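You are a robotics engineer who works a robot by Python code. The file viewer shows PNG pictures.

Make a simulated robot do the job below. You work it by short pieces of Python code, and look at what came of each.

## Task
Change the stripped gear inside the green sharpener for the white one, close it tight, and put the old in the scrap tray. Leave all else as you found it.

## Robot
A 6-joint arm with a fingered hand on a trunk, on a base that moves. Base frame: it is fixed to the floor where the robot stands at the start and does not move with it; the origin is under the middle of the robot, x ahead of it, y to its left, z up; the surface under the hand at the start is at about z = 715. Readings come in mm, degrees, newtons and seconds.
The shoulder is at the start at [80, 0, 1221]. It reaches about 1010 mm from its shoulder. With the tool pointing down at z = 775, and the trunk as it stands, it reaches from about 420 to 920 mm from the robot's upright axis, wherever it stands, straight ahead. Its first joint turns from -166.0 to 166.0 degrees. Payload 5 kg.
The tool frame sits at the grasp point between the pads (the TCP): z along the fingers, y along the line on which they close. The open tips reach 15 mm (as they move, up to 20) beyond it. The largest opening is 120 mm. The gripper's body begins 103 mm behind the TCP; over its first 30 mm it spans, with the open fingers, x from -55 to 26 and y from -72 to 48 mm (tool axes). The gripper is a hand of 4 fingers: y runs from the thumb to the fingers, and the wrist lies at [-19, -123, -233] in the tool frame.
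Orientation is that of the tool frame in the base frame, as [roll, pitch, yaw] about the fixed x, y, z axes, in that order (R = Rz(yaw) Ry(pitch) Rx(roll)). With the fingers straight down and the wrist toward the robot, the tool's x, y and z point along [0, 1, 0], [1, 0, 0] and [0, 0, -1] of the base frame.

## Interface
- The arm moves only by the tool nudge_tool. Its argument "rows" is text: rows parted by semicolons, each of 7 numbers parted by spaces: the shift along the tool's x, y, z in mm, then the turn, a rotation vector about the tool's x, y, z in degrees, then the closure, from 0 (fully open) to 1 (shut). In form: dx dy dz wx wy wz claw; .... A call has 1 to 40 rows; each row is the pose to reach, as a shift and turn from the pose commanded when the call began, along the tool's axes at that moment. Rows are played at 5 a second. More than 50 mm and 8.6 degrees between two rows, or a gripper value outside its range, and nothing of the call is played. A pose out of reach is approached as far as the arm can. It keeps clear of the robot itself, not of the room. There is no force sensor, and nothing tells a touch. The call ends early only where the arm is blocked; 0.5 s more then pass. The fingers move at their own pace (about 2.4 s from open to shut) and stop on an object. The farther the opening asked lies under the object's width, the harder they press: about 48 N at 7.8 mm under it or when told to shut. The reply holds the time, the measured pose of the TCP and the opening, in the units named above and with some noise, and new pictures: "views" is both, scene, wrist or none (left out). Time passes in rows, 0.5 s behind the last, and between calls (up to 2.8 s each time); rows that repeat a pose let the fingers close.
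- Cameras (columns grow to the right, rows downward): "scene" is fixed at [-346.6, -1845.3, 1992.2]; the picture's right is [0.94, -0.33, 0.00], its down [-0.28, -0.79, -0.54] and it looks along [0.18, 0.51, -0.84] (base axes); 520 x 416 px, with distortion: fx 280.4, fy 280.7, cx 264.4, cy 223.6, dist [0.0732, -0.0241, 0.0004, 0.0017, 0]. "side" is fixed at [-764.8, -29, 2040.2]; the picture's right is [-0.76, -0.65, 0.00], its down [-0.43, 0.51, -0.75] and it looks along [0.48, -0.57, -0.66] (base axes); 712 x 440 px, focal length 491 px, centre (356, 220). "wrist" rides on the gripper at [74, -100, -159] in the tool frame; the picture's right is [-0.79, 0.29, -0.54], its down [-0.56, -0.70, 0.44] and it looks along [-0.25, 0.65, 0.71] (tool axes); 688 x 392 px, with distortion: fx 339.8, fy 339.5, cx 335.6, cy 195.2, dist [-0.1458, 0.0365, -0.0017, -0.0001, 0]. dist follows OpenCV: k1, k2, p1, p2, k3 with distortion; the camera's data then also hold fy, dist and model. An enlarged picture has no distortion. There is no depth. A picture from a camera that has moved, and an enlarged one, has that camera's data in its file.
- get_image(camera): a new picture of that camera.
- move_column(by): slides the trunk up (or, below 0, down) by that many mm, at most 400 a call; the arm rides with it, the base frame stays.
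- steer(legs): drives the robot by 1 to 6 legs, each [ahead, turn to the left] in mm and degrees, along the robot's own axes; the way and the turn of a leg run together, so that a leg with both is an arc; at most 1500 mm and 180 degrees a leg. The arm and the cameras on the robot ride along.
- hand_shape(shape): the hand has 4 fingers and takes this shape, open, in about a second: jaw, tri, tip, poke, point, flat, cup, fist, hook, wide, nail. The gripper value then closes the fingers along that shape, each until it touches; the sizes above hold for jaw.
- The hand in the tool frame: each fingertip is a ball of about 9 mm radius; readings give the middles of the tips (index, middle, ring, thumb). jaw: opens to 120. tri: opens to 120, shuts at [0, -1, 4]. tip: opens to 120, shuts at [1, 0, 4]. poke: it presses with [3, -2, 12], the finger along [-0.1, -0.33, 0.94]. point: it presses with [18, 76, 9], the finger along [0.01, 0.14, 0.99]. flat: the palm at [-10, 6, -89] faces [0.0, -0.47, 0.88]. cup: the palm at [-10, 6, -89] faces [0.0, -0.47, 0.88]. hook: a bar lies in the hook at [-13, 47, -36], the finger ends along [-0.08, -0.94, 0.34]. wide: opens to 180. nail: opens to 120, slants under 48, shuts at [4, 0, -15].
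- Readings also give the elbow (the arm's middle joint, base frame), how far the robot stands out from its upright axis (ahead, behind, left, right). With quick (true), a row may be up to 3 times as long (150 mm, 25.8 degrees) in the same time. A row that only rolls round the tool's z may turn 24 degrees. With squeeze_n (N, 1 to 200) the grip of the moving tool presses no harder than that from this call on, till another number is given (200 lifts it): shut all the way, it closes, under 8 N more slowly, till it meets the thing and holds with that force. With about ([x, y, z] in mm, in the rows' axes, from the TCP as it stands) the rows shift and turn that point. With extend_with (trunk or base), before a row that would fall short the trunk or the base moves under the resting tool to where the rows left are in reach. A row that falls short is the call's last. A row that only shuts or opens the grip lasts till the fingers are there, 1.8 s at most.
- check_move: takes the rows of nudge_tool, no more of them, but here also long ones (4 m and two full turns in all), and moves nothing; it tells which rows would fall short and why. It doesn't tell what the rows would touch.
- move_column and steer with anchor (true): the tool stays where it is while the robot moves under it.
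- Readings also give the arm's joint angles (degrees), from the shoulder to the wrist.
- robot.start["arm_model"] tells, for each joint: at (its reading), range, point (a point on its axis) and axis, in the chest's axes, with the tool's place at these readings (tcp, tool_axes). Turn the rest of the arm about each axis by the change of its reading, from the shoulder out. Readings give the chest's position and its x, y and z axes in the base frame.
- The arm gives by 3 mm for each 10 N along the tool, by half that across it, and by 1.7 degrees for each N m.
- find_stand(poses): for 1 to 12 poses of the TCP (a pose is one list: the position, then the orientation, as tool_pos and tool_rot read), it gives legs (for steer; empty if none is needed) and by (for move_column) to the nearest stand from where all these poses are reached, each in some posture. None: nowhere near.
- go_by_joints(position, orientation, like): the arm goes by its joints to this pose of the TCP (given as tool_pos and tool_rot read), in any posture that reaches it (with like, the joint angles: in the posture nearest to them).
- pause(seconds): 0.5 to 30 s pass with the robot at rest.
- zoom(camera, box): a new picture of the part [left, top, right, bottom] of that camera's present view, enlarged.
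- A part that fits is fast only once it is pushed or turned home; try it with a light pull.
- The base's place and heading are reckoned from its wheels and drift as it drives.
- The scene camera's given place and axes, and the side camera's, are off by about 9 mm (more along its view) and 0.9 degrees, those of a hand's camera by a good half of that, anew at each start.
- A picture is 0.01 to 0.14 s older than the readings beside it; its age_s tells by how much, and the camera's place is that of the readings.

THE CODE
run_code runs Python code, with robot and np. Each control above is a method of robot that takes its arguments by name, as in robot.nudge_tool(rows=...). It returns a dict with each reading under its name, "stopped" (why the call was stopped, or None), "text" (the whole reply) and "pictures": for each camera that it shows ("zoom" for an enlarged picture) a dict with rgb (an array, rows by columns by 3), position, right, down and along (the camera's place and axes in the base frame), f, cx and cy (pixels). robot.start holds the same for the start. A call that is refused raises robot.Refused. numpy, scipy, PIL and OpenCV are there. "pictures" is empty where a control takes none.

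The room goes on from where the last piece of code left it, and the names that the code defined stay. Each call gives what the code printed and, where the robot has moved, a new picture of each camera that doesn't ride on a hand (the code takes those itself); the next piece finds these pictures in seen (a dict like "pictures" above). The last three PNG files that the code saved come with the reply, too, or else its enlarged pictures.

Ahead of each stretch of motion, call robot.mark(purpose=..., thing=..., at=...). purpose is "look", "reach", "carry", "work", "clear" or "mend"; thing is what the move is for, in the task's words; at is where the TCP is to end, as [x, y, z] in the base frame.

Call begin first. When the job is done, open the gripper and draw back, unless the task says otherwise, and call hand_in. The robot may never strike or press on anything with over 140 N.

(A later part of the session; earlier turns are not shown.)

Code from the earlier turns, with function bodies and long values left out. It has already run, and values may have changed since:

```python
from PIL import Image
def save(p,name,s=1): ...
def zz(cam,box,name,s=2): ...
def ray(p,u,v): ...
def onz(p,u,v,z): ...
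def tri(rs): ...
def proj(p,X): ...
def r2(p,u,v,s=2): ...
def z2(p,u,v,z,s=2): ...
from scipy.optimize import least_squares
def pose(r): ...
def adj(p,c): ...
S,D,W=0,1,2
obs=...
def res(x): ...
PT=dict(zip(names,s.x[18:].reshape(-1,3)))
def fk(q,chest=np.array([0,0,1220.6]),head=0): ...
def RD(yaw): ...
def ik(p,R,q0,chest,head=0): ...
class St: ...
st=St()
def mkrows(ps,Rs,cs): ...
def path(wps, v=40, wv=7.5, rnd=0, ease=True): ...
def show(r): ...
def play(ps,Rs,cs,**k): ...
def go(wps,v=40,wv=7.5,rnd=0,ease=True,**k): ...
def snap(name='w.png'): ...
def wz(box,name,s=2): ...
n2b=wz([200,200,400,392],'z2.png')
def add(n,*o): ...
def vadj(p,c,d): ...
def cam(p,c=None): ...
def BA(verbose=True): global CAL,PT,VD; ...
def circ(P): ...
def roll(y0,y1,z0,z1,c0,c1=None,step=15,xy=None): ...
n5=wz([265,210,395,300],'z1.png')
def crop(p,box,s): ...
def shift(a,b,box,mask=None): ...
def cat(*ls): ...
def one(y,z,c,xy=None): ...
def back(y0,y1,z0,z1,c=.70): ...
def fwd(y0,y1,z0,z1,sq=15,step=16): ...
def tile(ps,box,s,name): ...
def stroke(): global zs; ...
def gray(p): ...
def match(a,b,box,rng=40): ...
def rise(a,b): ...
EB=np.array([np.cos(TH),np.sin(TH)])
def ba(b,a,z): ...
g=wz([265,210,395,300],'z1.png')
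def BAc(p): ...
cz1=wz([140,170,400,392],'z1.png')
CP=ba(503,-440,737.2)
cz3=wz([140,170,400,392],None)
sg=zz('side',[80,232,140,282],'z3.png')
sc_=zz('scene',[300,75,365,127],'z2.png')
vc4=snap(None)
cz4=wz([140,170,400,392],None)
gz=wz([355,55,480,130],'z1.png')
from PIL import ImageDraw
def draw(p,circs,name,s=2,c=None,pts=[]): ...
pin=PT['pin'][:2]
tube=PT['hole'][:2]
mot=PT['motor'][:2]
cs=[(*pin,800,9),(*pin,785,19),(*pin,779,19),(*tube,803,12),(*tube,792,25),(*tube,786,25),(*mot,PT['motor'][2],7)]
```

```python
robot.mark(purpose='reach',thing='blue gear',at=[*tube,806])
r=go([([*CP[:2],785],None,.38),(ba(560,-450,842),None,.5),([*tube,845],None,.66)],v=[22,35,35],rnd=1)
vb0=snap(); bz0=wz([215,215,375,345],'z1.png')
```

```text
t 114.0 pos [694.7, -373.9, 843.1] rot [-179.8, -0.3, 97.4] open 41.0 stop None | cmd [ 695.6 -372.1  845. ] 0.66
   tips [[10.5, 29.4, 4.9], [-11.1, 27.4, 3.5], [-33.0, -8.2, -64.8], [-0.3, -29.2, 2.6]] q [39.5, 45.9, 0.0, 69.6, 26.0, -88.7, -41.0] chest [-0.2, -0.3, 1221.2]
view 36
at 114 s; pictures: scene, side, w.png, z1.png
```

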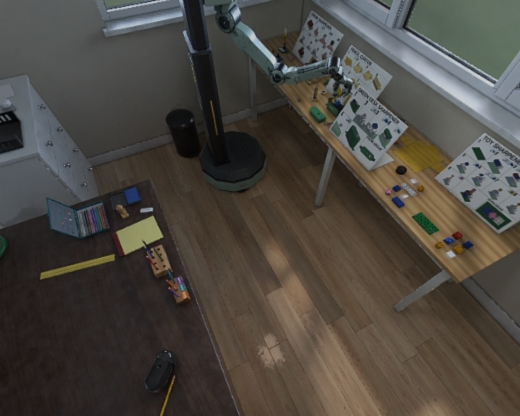

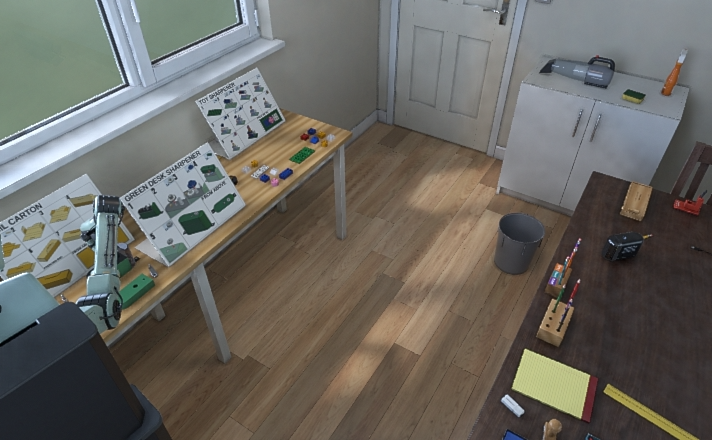

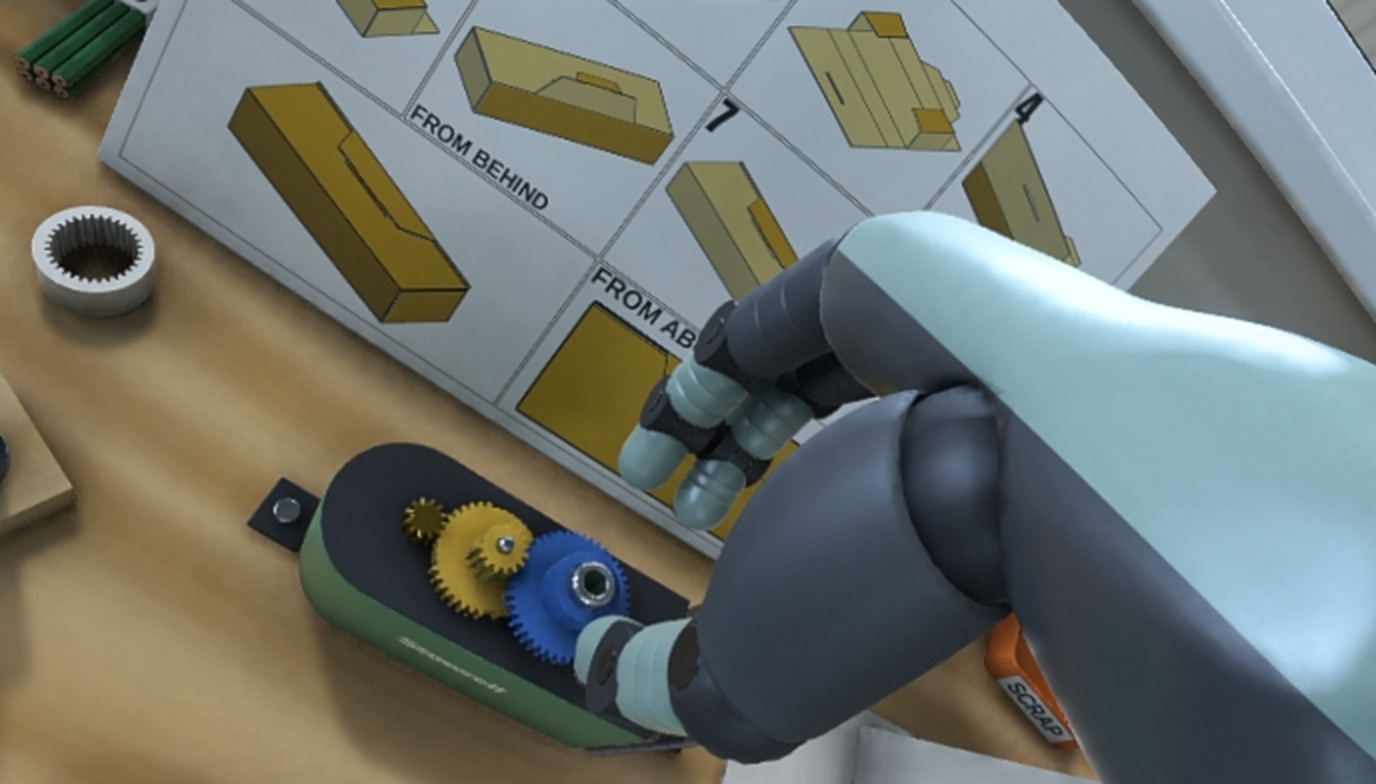

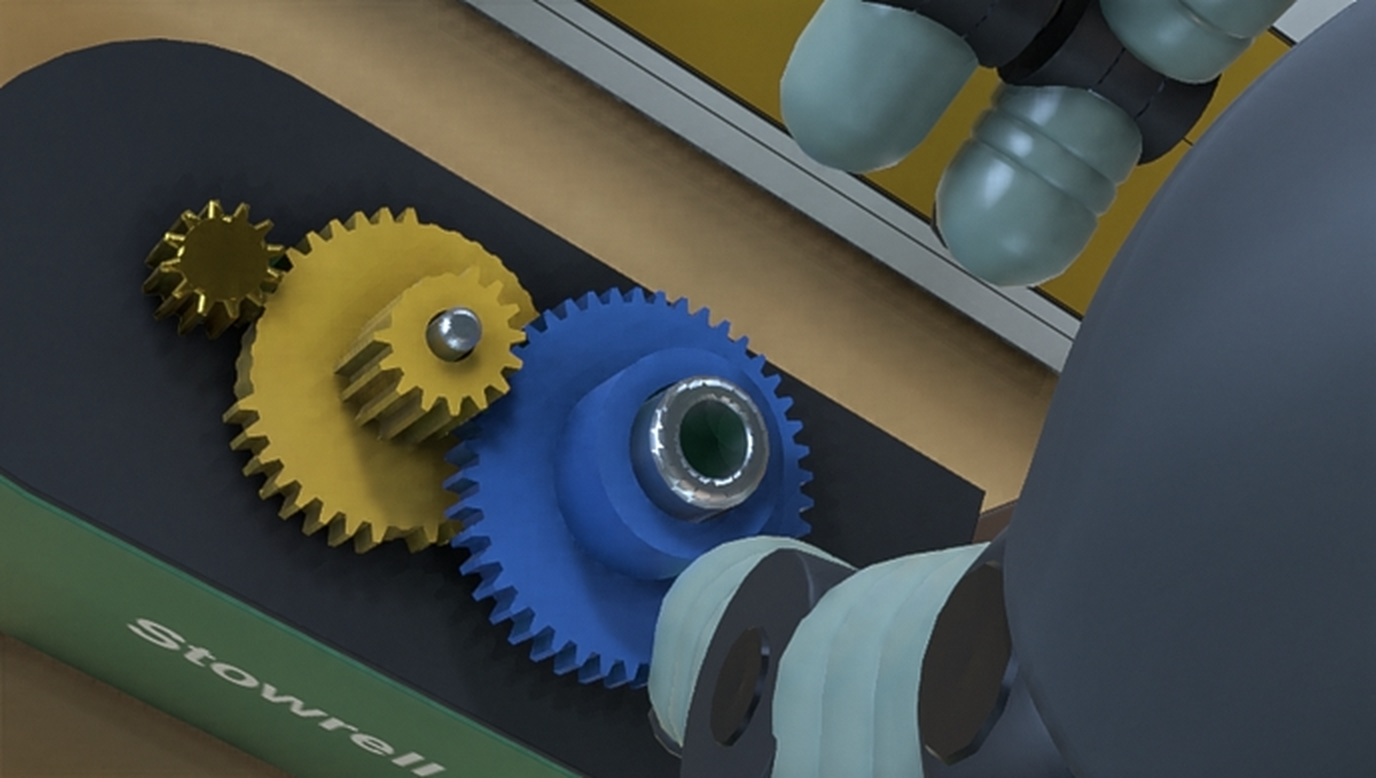

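```python
bz1=wz([245,258,325,332],'z1.png')
add('pin',(W,bz0,460,327)); add('hole',(W,bz0,714,439)); add('motor',(W,bz0,227,256)); add('screwL',(W,vb0,286,509)); add('ringg',(W,vb0,93,248)); add('cBL',(W,vb0,99,157)); add('cTR',(W,vb0,1215,190))
obs['hole']=[o for o in obs['hole'] if o[1] is not n2b and o[1] is not n5 and o[1] is not g]
BA(False)
for n in['pin','hole','motor','stud']: print(n,PT[n],BAc(PT[n]),[np.round(proj(cam(p,c),PT[n])[0]*2+.5-[u,v],1).tolist() for c,p,u,v in obs[n]])
pin=PT['pin'][:2];tube=PT['hole'][:2];mot=PT['motor'][:2]
def fitzr(c,pts,xy,z0):
    f=lambda x:[np.linalg.norm(z2(c,u,v,x[0])[:2]-xy)-x[1] for u,v in pts]
    s=least_squares(f,[z0,10]);return np.round(s.x,2).tolist(),np.round(s.fun,2).tolist()
c=cam(bz0)
print('hub top',fitzr(c,[(690,347),(597,440),(620,510),(780,450),(640,358),(755,380)],tube,803))
print('hub bottom',fitzr(c,[(555,470),(580,542),(640,577),(566,420)],tube,792),[np.linalg.norm(z2(c,u,v,792)[:2]-tube) for u,v in [(555,470),(580,542),(640,577)]])
print('wheel top',fitzr(c,[(636,287),(746,339),(809,451),(814,502),(546,311),(467,465),(474,540),(528,609),(597,655)],tube,792))
print('ypin top',fitzr(c,[(526,338),(520,366),(482,410),(454,416),(380,365),(373,339),(476,269),(517,308)],pin,799))
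print('ywheel top',fitzr(c,[(411,208),(383,207),(288,252),(236,403),(253,461),(316,499),(367,523)],pin,785))
```

```text
[[1.66, -6.5, 2.09, -0.61, -0.12, -0.17], [-2.38, 0.03, -1.77, 0.1, -0.38, 0.27], [4.23, -4.62, 3.99, 0.45, 0.6, 0.14]] 68.8
{0: [0.17, 0.04, 0.23, 0.01, -0.08, 0.01], 1: [-0.15, -0.11, 0.04, -0.01, 0.01, -0.02], 2: [0.28, 0.37, -0.46, 0.05, 0.0, 0.02], 3: [0.03, -0.39, 0.57, -0.05, 0.01, 0.02], 5: [-0.31, 0.26, 0.12, -0.01, -0.01, 0.03], 28: [-1.32, 0.94, -0.33, 0.01, -0.02, 0.01], 29: [-0.2, 0.01, -0.11, 0.0, 0.0, -0.0], 32: [0.23, 0.1, 0.08, 0.02, -0.02, -0.02], 35: [-0.04, -0.42, -0.24, 0.0, 0.03, 0.01], 36: [0.84, -0.81, 0.02, -0.01, 0.03, -0.06]}
pin [ 690.1 -342.2  802.7] [ 635.7 -434.9  802.7] [[-0.0, 0.2], [-1.7, 0.5], [0.2, -0.7], [0.2, 0.3]]
hole [ 694.7 -372.2  809.6] [ 636.2 -465.3  809.6] [[-0.3, 0.9], [-0.5, 0.0], [0.7, -1.1], [-1.6, -0.3], [2.4, 0.6], [1.0, -0.4], [0.5, -0.8]]
motor [ 687.4 -317.7  786.6] [ 636.5 -410.3  786.6] [[0.5, 0.6], [-1.4, 0.1], [-0.2, -0.1]]
stud [ 699.9 -409.   823.7] [ 636.1 -502.4  823.7] [[-0.3, 0.2], [0.2, -4.4], [0.6, -0.0], [0.1, 0.5], [0.1, 0.2], [-0.9, -0.8], [1.1, 0.5]]
hub top ([804.3, 11.9], [0.07, 0.12, -0.22, -0.4, 0.19, 0.24])
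hub bottom ([792.68, 12.03], [-0.04, 0.03, -0.02, 0.03]) [np.float64(11.692350659345243), np.float64(11.742705133252446), np.float64(11.850535047741857)]
wheel top ([793.01, 22.48], [0.2, -0.35, -0.0, 0.17, 0.37, 0.32, 0.81, -0.65, -0.86])
ypin top ([799.47, 8.89], [0.25, 0.03, 0.19, 0.14, -0.16, -0.09, -0.35, -0.02])
ywheel top ([786.61, 19.51], [-0.02, 0.12, -0.02, 0.76, 1.27, -1.04, -1.08])
at 114 s; pictures: z1.png
```

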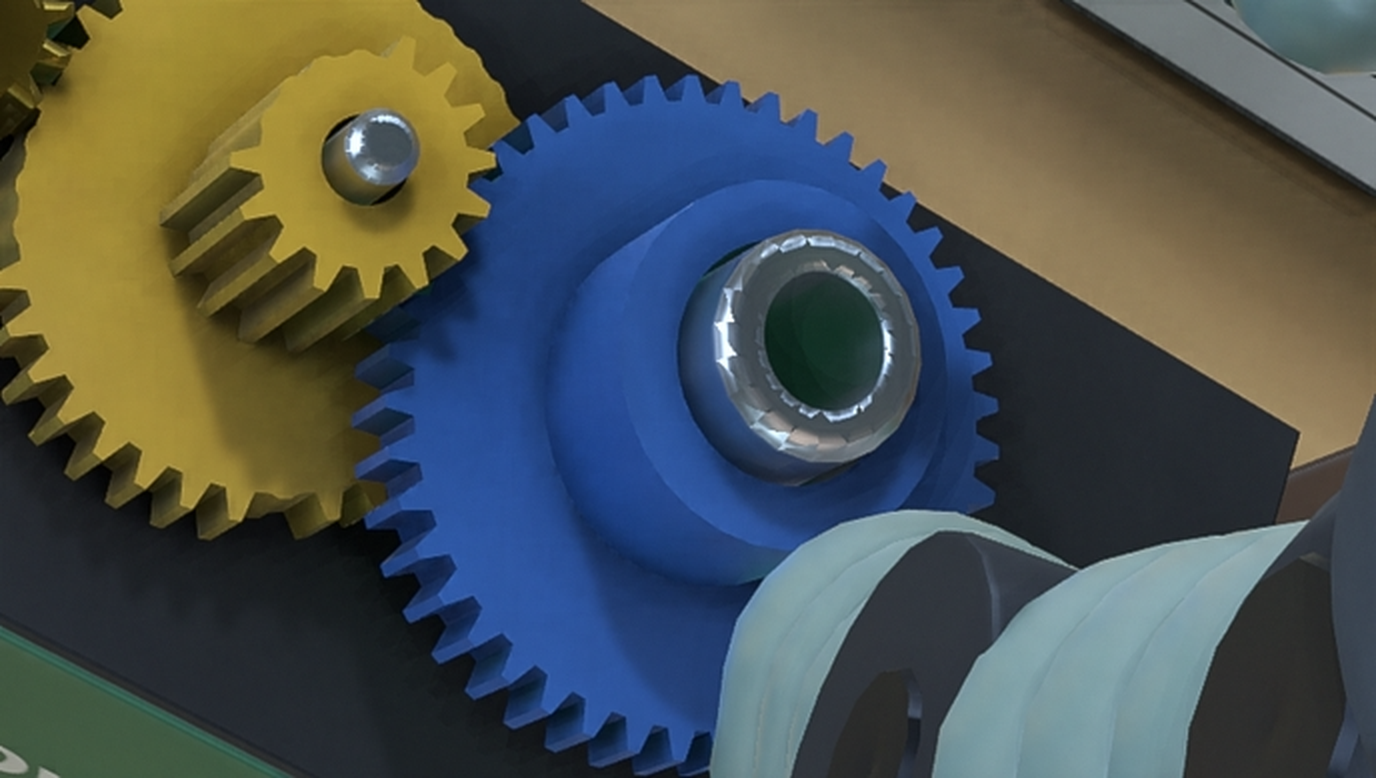

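```python
BG=np.r_[tube+0.3*EB,806.8]
r=go([([*BG[:2],815],None,.70),(BG,None,.72)],v=[12,4]); vb1=snap(None); bz2=wz([255,215,385,315],'z1.png')
r=play([st.p],[st.R],[1.],squeeze_n=12); vb2=snap(None); bz3=wz([255,215,385,315],'z2.png'); sb=zz('scene',[318,82,358,114],'z3.png')
```

```text
t 115.6 pos [694.3, -371.8, 807.4] rot [-179.9, -0.1, 97.3] open 34.4 stop None | cmd [ 695.  -372.2  806.8] 0.72
   tips [[11.3, 26.7, 4.5], [-10.9, 26.3, 3.7], [-32.3, -7.9, -65.7], [-0.9, -26.8, 2.8]] q [39.4, 44.0, 0.0, 67.0, 26.1, -84.4, -43.0] chest [-0.2, -0.3, 1221.2]
view 37
t 117.3 pos [693.8, -372.0, 807.6] rot [-179.9, -0.1, 97.3] open 16.8 stop None | cmd [ 695.  -372.2  806.8] 1.0
   tips [[12.1, 15.1, 4.0], [-11.5, 15.6, 3.3], [-33.1, -8.3, -71.8], [-0.6, -18.8, 2.9]] q [39.4, 44.0, 0.0, 67.1, 26.1, -84.5, -43.0] chest [-0.4, -0.3, 1221.2]
view 38
at 117 s; pictures: scene, side, z1.png, z2.png, z3.png
```

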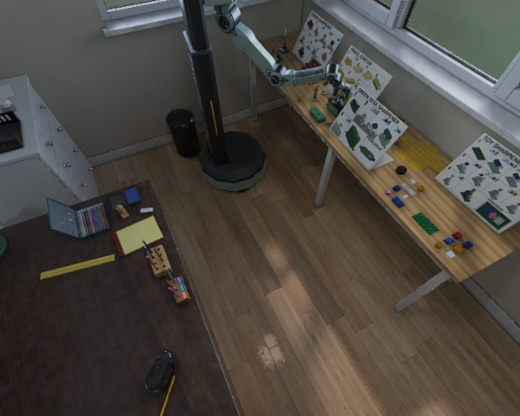

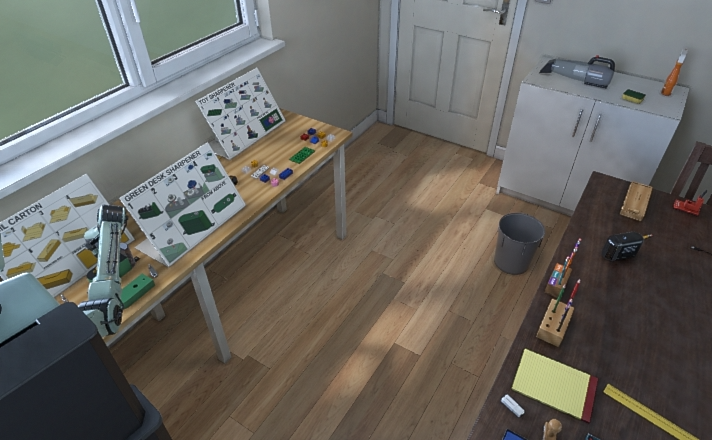

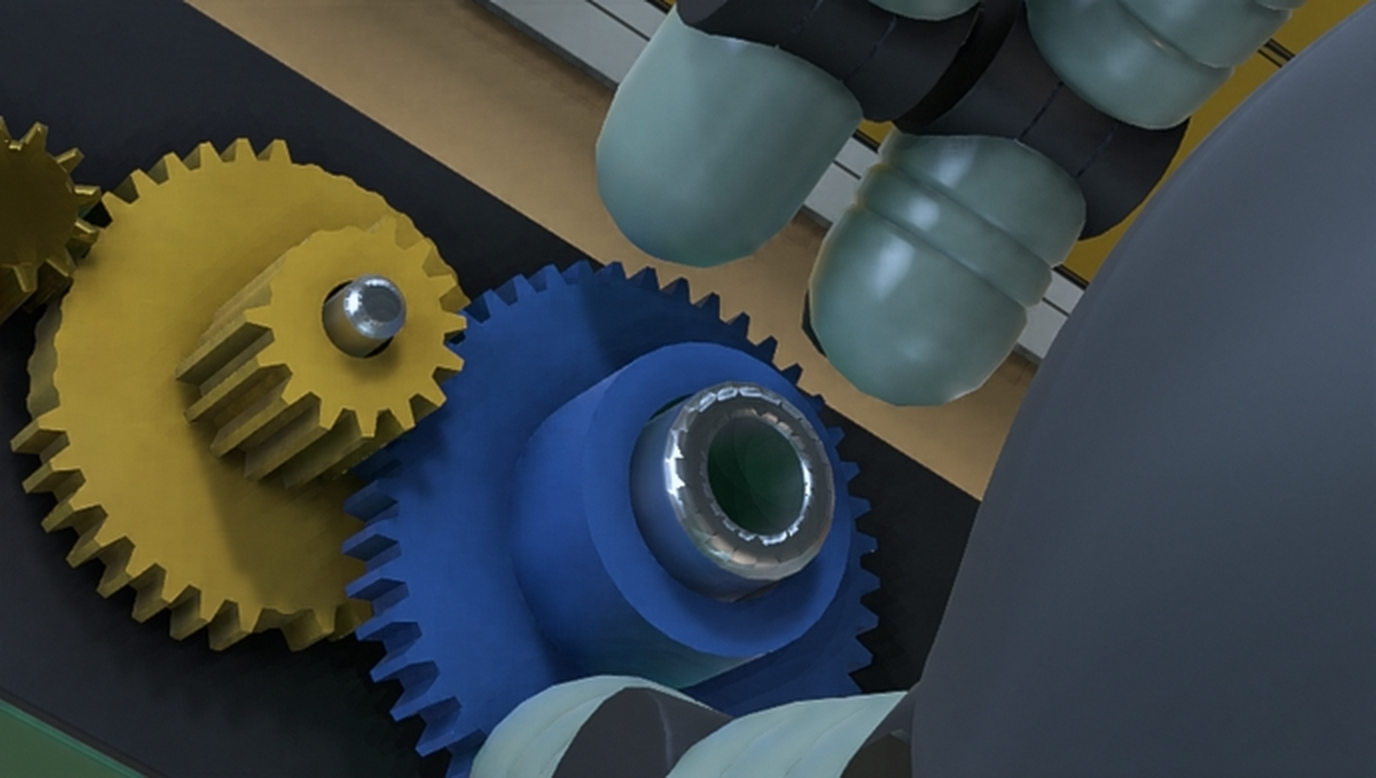

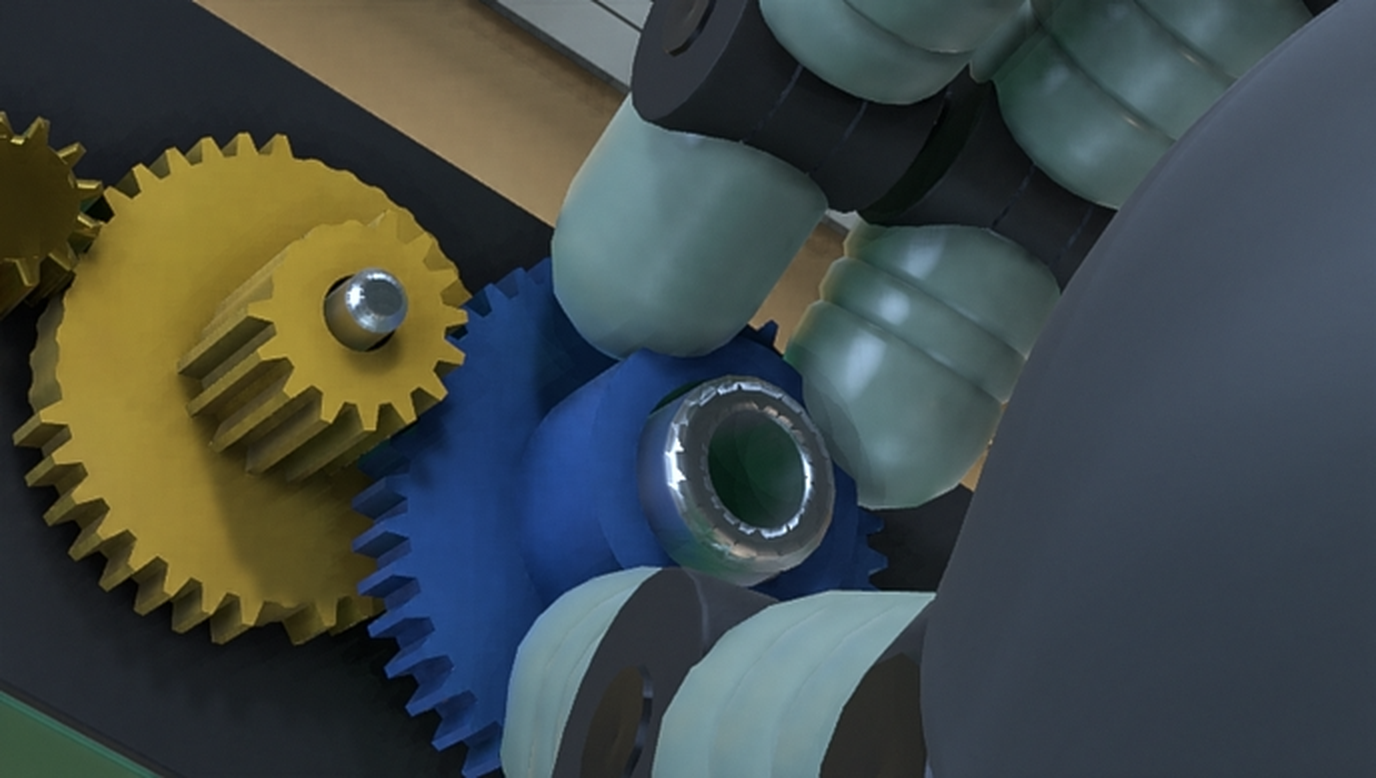

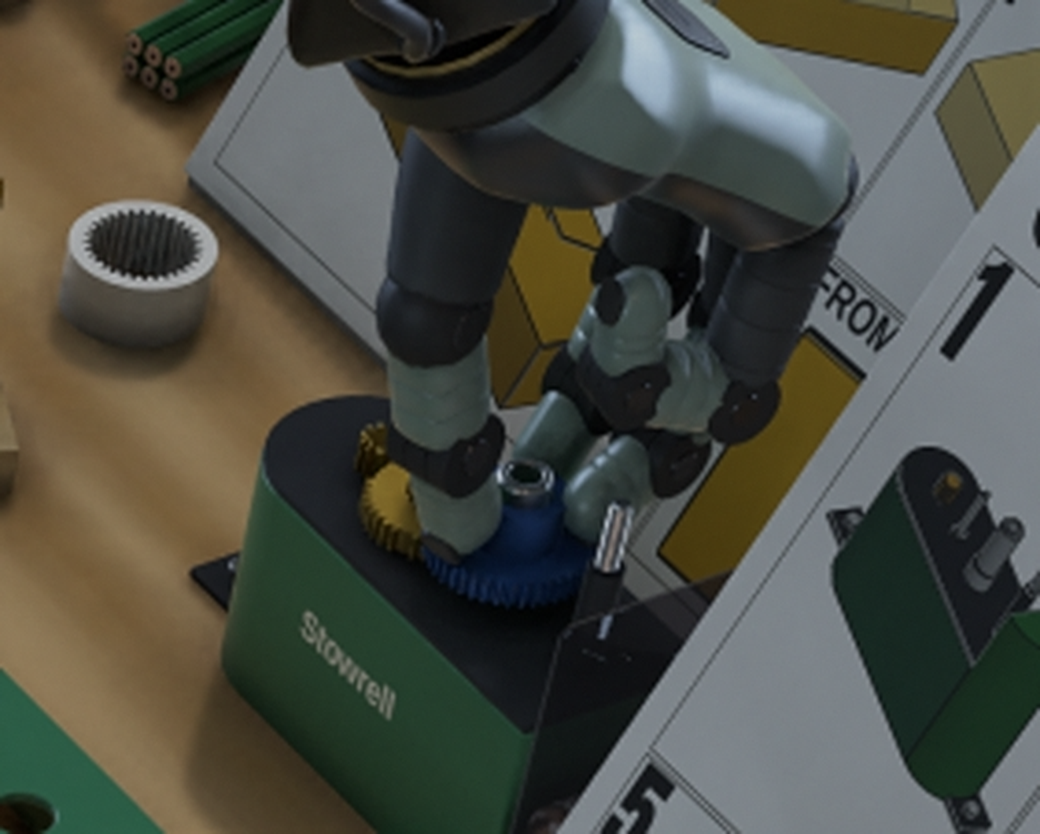

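```python
BP=ba(492,-310,736); print(BP)
robot.mark(purpose='carry',thing='blue gear, to the bench',at=BP.tolist())
r=go([([*BG[:2],840],None,None)],v=5); vb3=snap(None); bz4=wz([255,215,385,315],'z2.png'); bz5=wz([215,215,375,345],'z1.png'); sb=zz('scene',[318,78,358,110],'z3.png')
```

```text
[ 530.4 -238.5  736. ]
t 119.6 pos [694.8, -372.1, 841.2] rot [-179.9, -0.1, 97.3] open 16.4 stop None | cmd [ 695.  -372.2  840. ] 1.0
   tips [[12.1, 14.9, 4.5], [-11.5, 15.6, 3.3], [-33.2, -4.9, -78.2], [-0.1, -17.6, 2.7]] q [39.4, 45.6, 0.0, 69.7, 26.0, -88.2, -41.1] chest [-0.3, -0.3, 1221.2]
view 39
at 120 s; pictures: scene, side, z2.png, z1.png, z3.png
```

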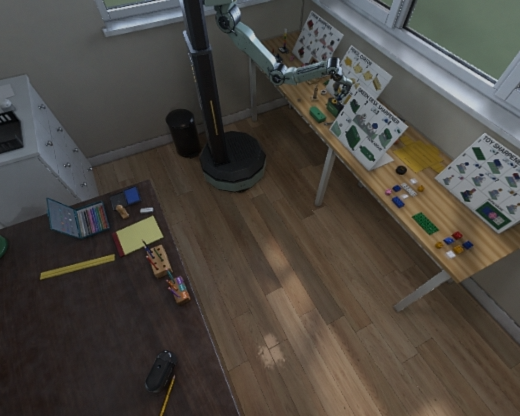

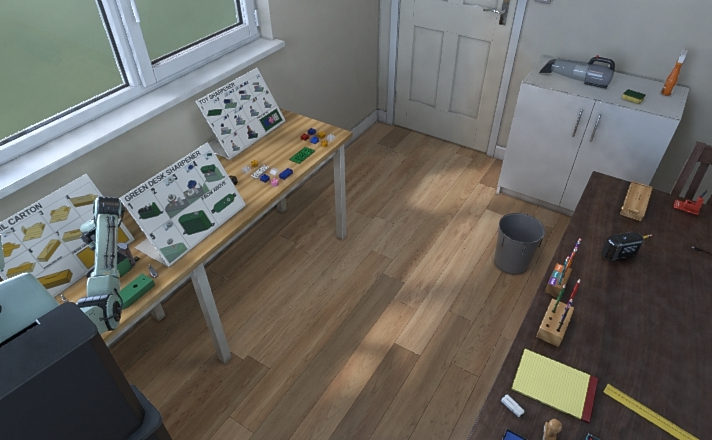

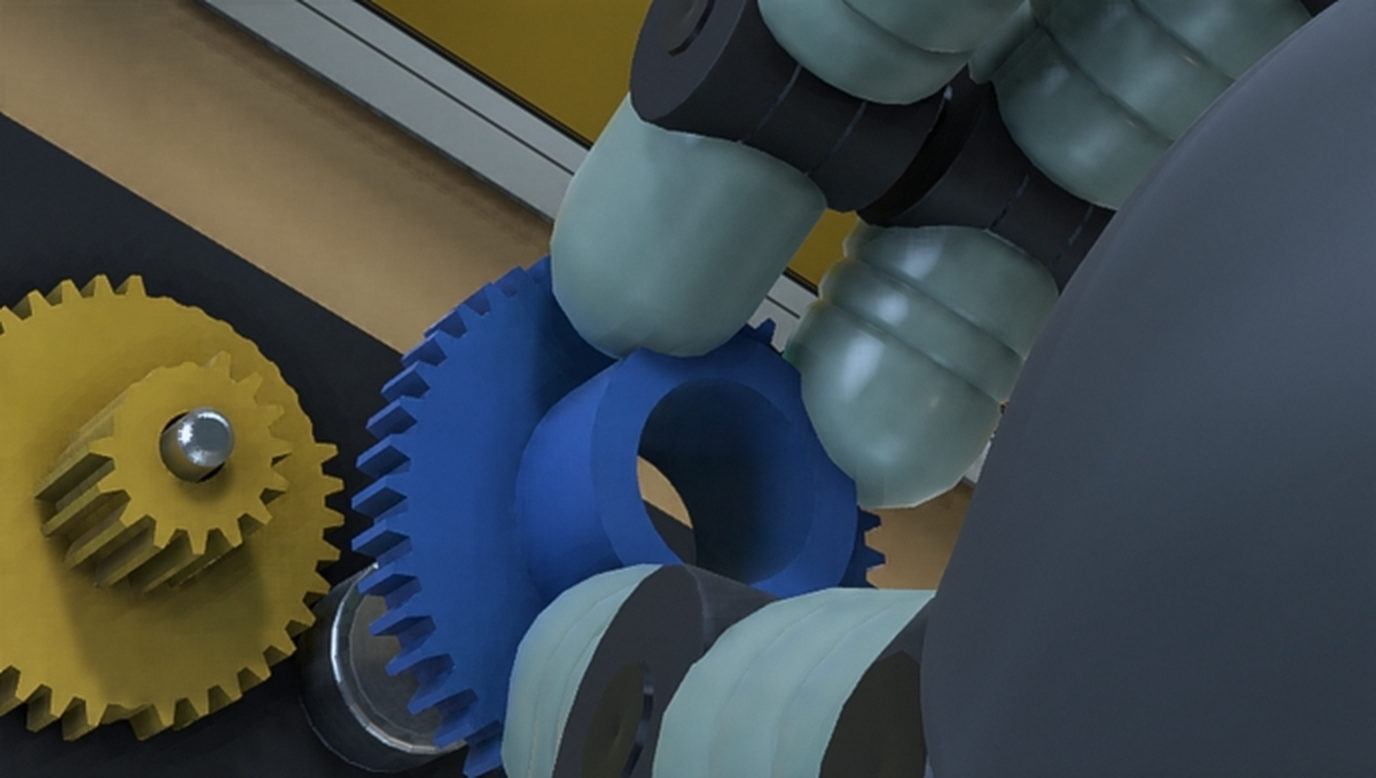

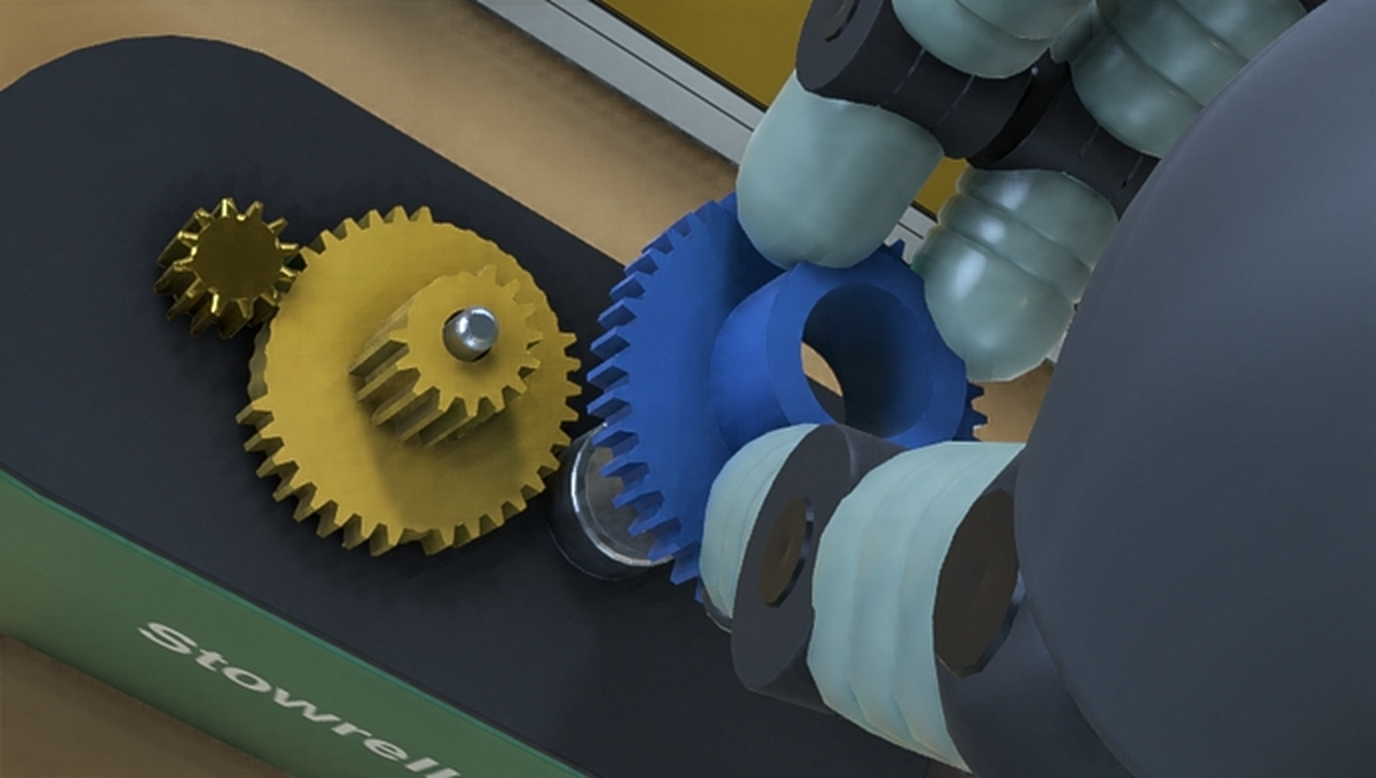

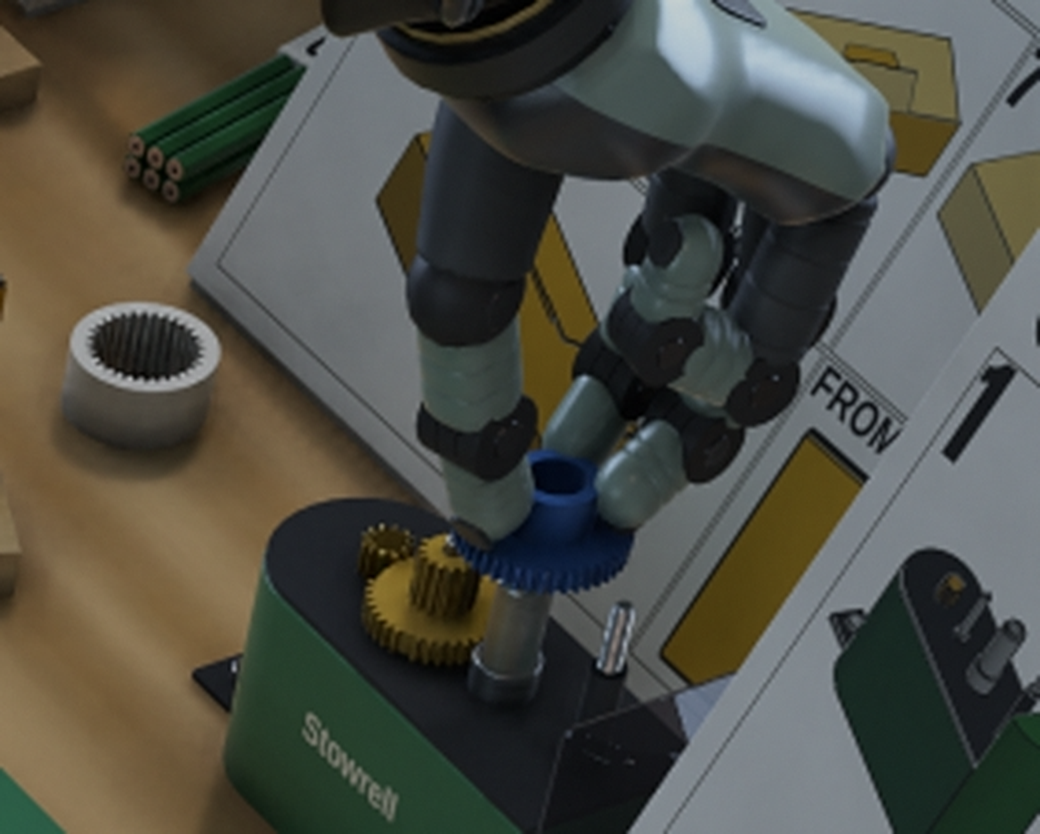

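```python
BP=ba(488,-320,735.8); print(BP)
robot.mark(purpose='carry',thing='blue gear, to the bench',at=BP.tolist())
r=go([(ba(560,-400,840),None,None),(ba(490,-325,790),None,None),([*BP[:2],752],None,None),(BP,None,None)],v=[32,32,22,6],rnd=1)
vb4=snap(None); bz6=wz([255,215,385,315],'z1.png')
robot.mark(purpose='clear',thing='blue gear',at=BP.tolist())
r=play([st.p],[st.R],[.72]); vb5=snap(); bz7=wz([255,215,385,315],'z2.png'); yz0=wz([430,90,560,180],None)
```

```text
[ 527.8 -249.   735.8]
t 122.7 pos [527.0, -247.9, 734.9] rot [-179.9, -0.1, 97.3] open 17.7 stop None | cmd [ 527.8 -249.   735.8] 1.0
   tips [[11.4, 15.8, 3.5], [-12.0, 16.0, 4.3], [-33.2, -4.9, -78.2], [-0.1, -17.6, 2.7]] q [40.8, 11.8, 0.0, 108.6, 26.7, -93.5, -39.9] chest [-0.3, -0.3, 1221.2]
view 40
t 124.1 pos [526.9, -247.7, 734.5] rot [-179.9, -0.1, 97.3] open 34.3 stop None | cmd [ 527.8 -249.   735.8] 0.72
   tips [[11.7, 26.4, 4.5], [-11.2, 25.5, 3.7], [-32.9, -8.2, -66.9], [0.3, -27.2, 3.4]] q [40.8, 11.8, 0.0, 108.6, 26.7, -93.4, -39.9] chest [-0.3, -0.2, 1221.2]
view 41
at 124 s; pictures: scene, side, z1.png, w.png, z2.png
```

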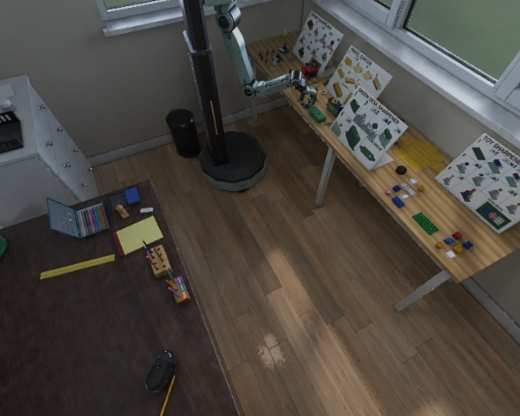

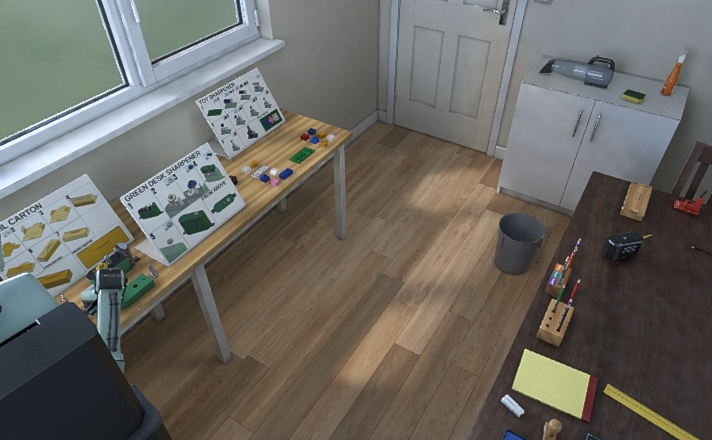

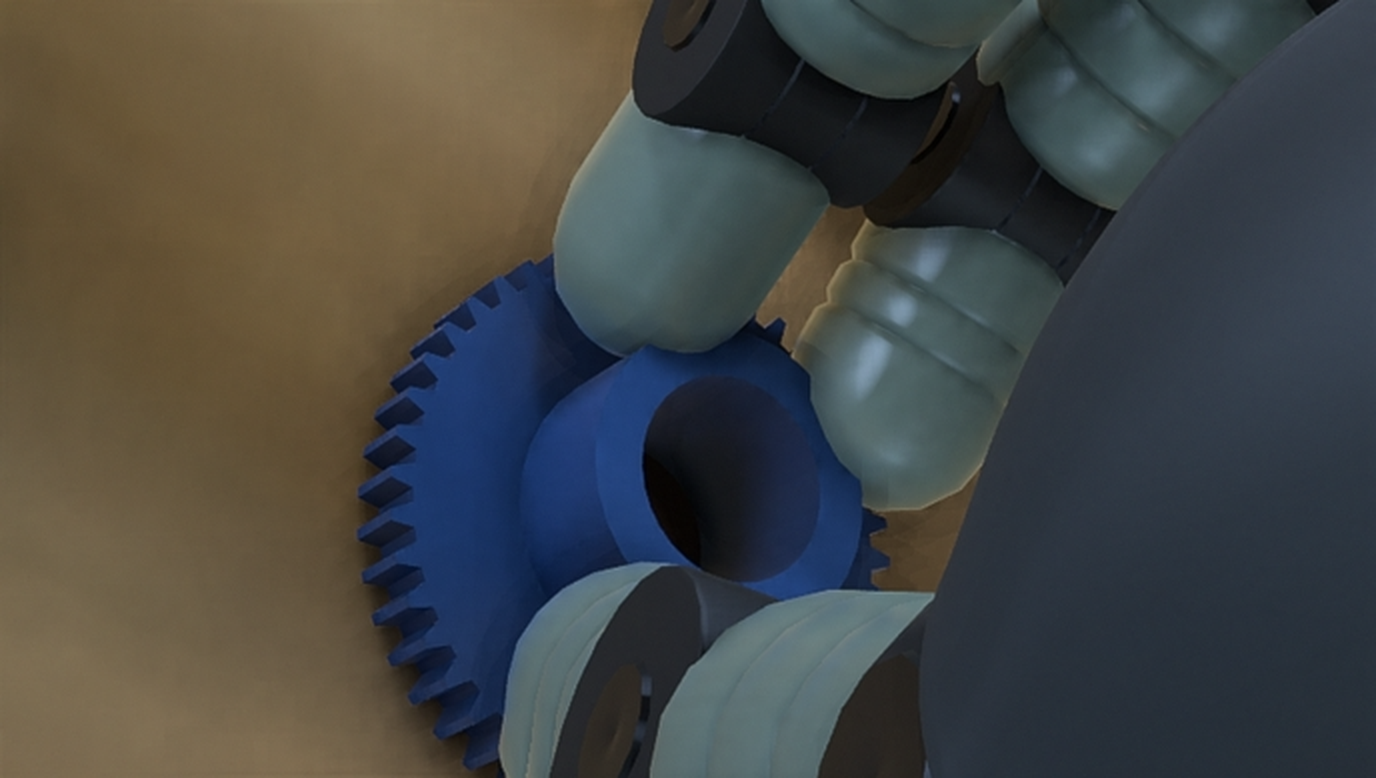

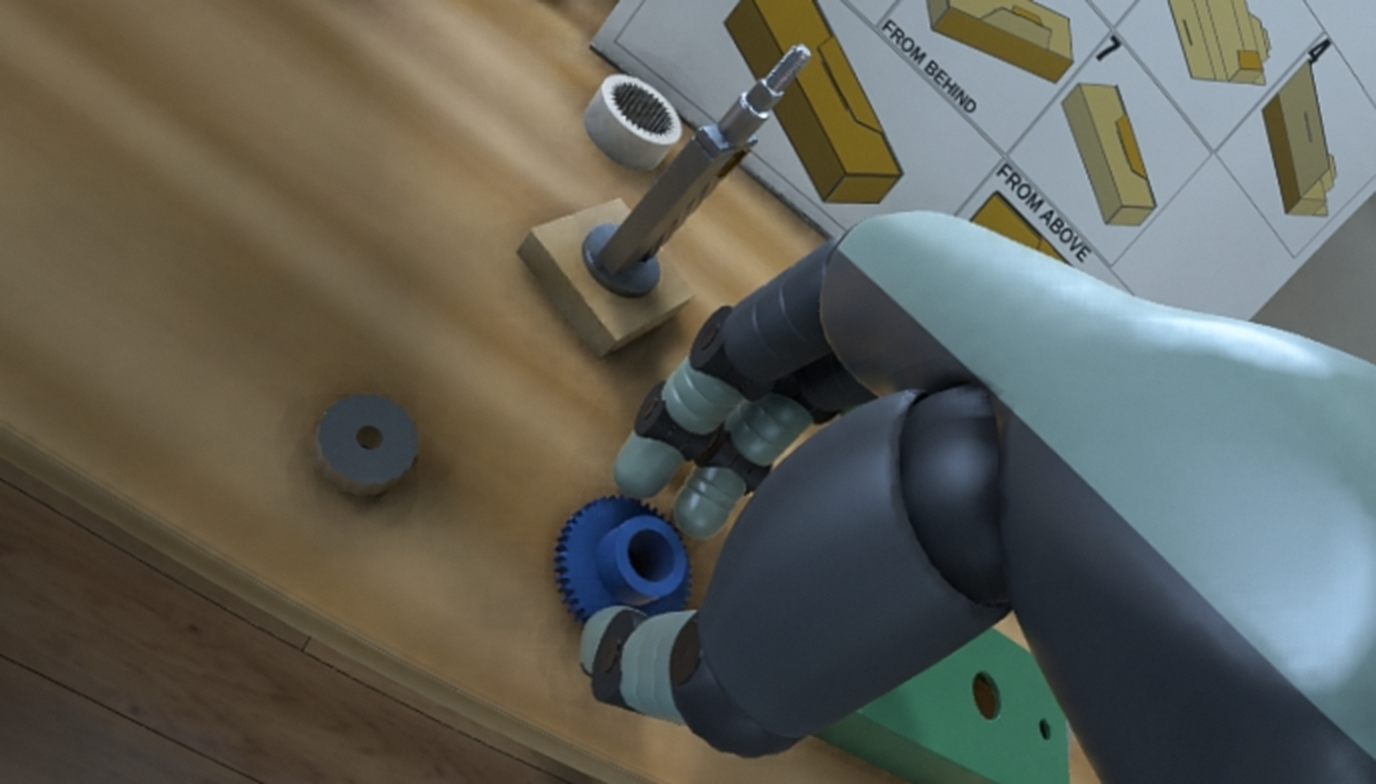

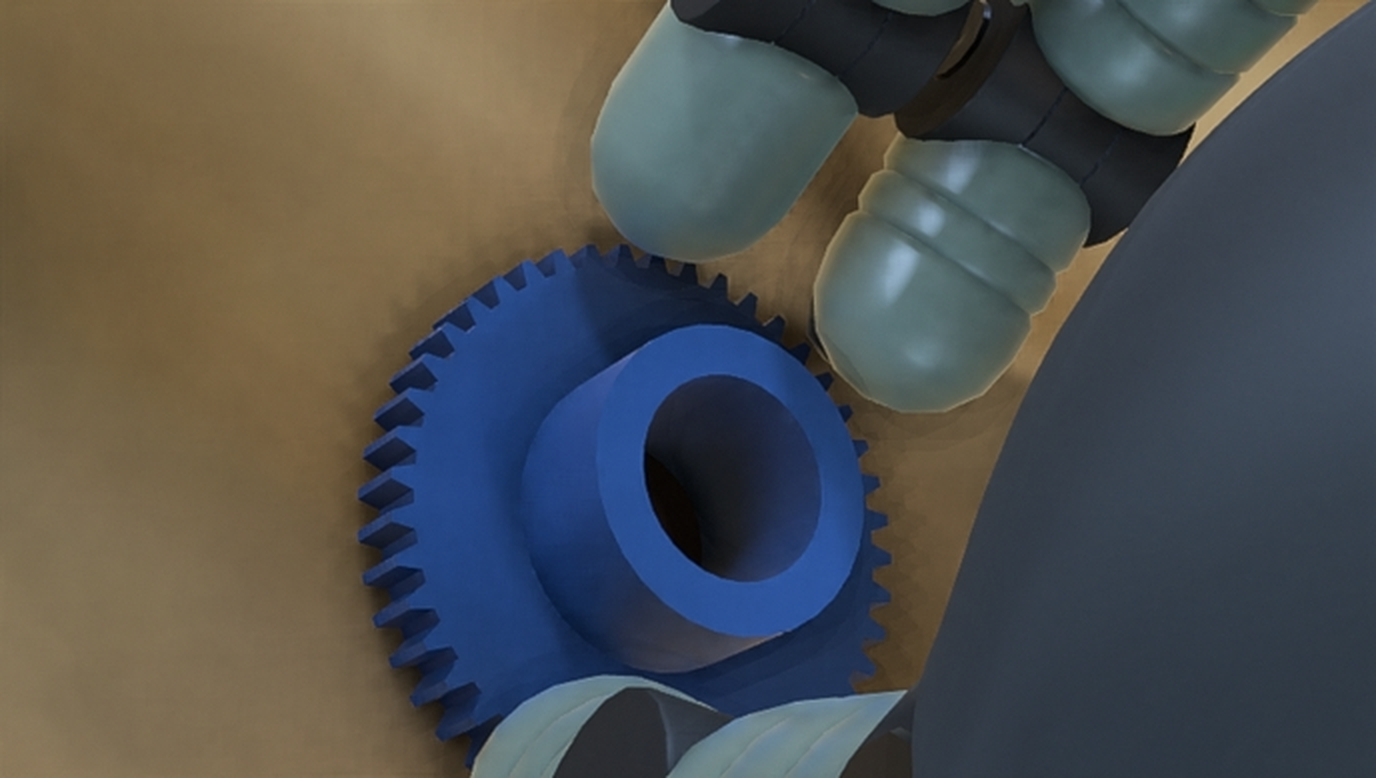

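```python
YG=np.r_[pin,800.0]
robot.mark(purpose='reach',thing='stripped gear',at=YG.tolist())
r=go([([*BP[:2],775],None,.72),(ba(560,-400,835),None,.74),([*pin,838],None,.75),([*pin,812],None,.75),(YG,None,.75)],v=[20,35,30,12,4],rnd=1)
vy0=snap(None); yz1=wz([255,215,385,315],'z1.png')
r=play([st.p],[st.R],[1.],squeeze_n=10); vy1=snap(None); yz2=wz([255,215,385,315],'z2.png'); sy=zz('scene',[318,80,358,112],'z3.png')
```

```text
t 127.3 pos [690.9, -342.2, 800.8] rot [-179.9, -0.1, 97.3] open 31.4 stop None | cmd [ 690.1 -342.2  800. ] 0.75
   tips [[10.5, 24.4, 5.3], [-11.9, 24.2, 4.4], [-33.2, -7.1, -65.7], [0.6, -25.2, 2.8]] q [37.5, 40.2, 0.0, 73.3, 25.2, -85.9, -40.3] chest [-0.2, -0.3, 1221.2]
view 42
t 129.4 pos [690.7, -342.2, 800.7] rot [-179.9, -0.1, 97.3] open 6.2 stop None | cmd [ 690.1 -342.2  800. ] 1.0
   tips [[10.4, 9.0, 4.8], [-10.9, 11.5, 4.2], [-32.4, -7.9, -71.8], [-0.1, -14.8, 2.9]] q [37.5, 40.1, 0.0, 73.3, 25.2, -85.9, -40.3] chest [-0.3, -0.3, 1221.2]
view 43
at 129 s; pictures: scene, side, z1.png, z2.png, z3.png
```

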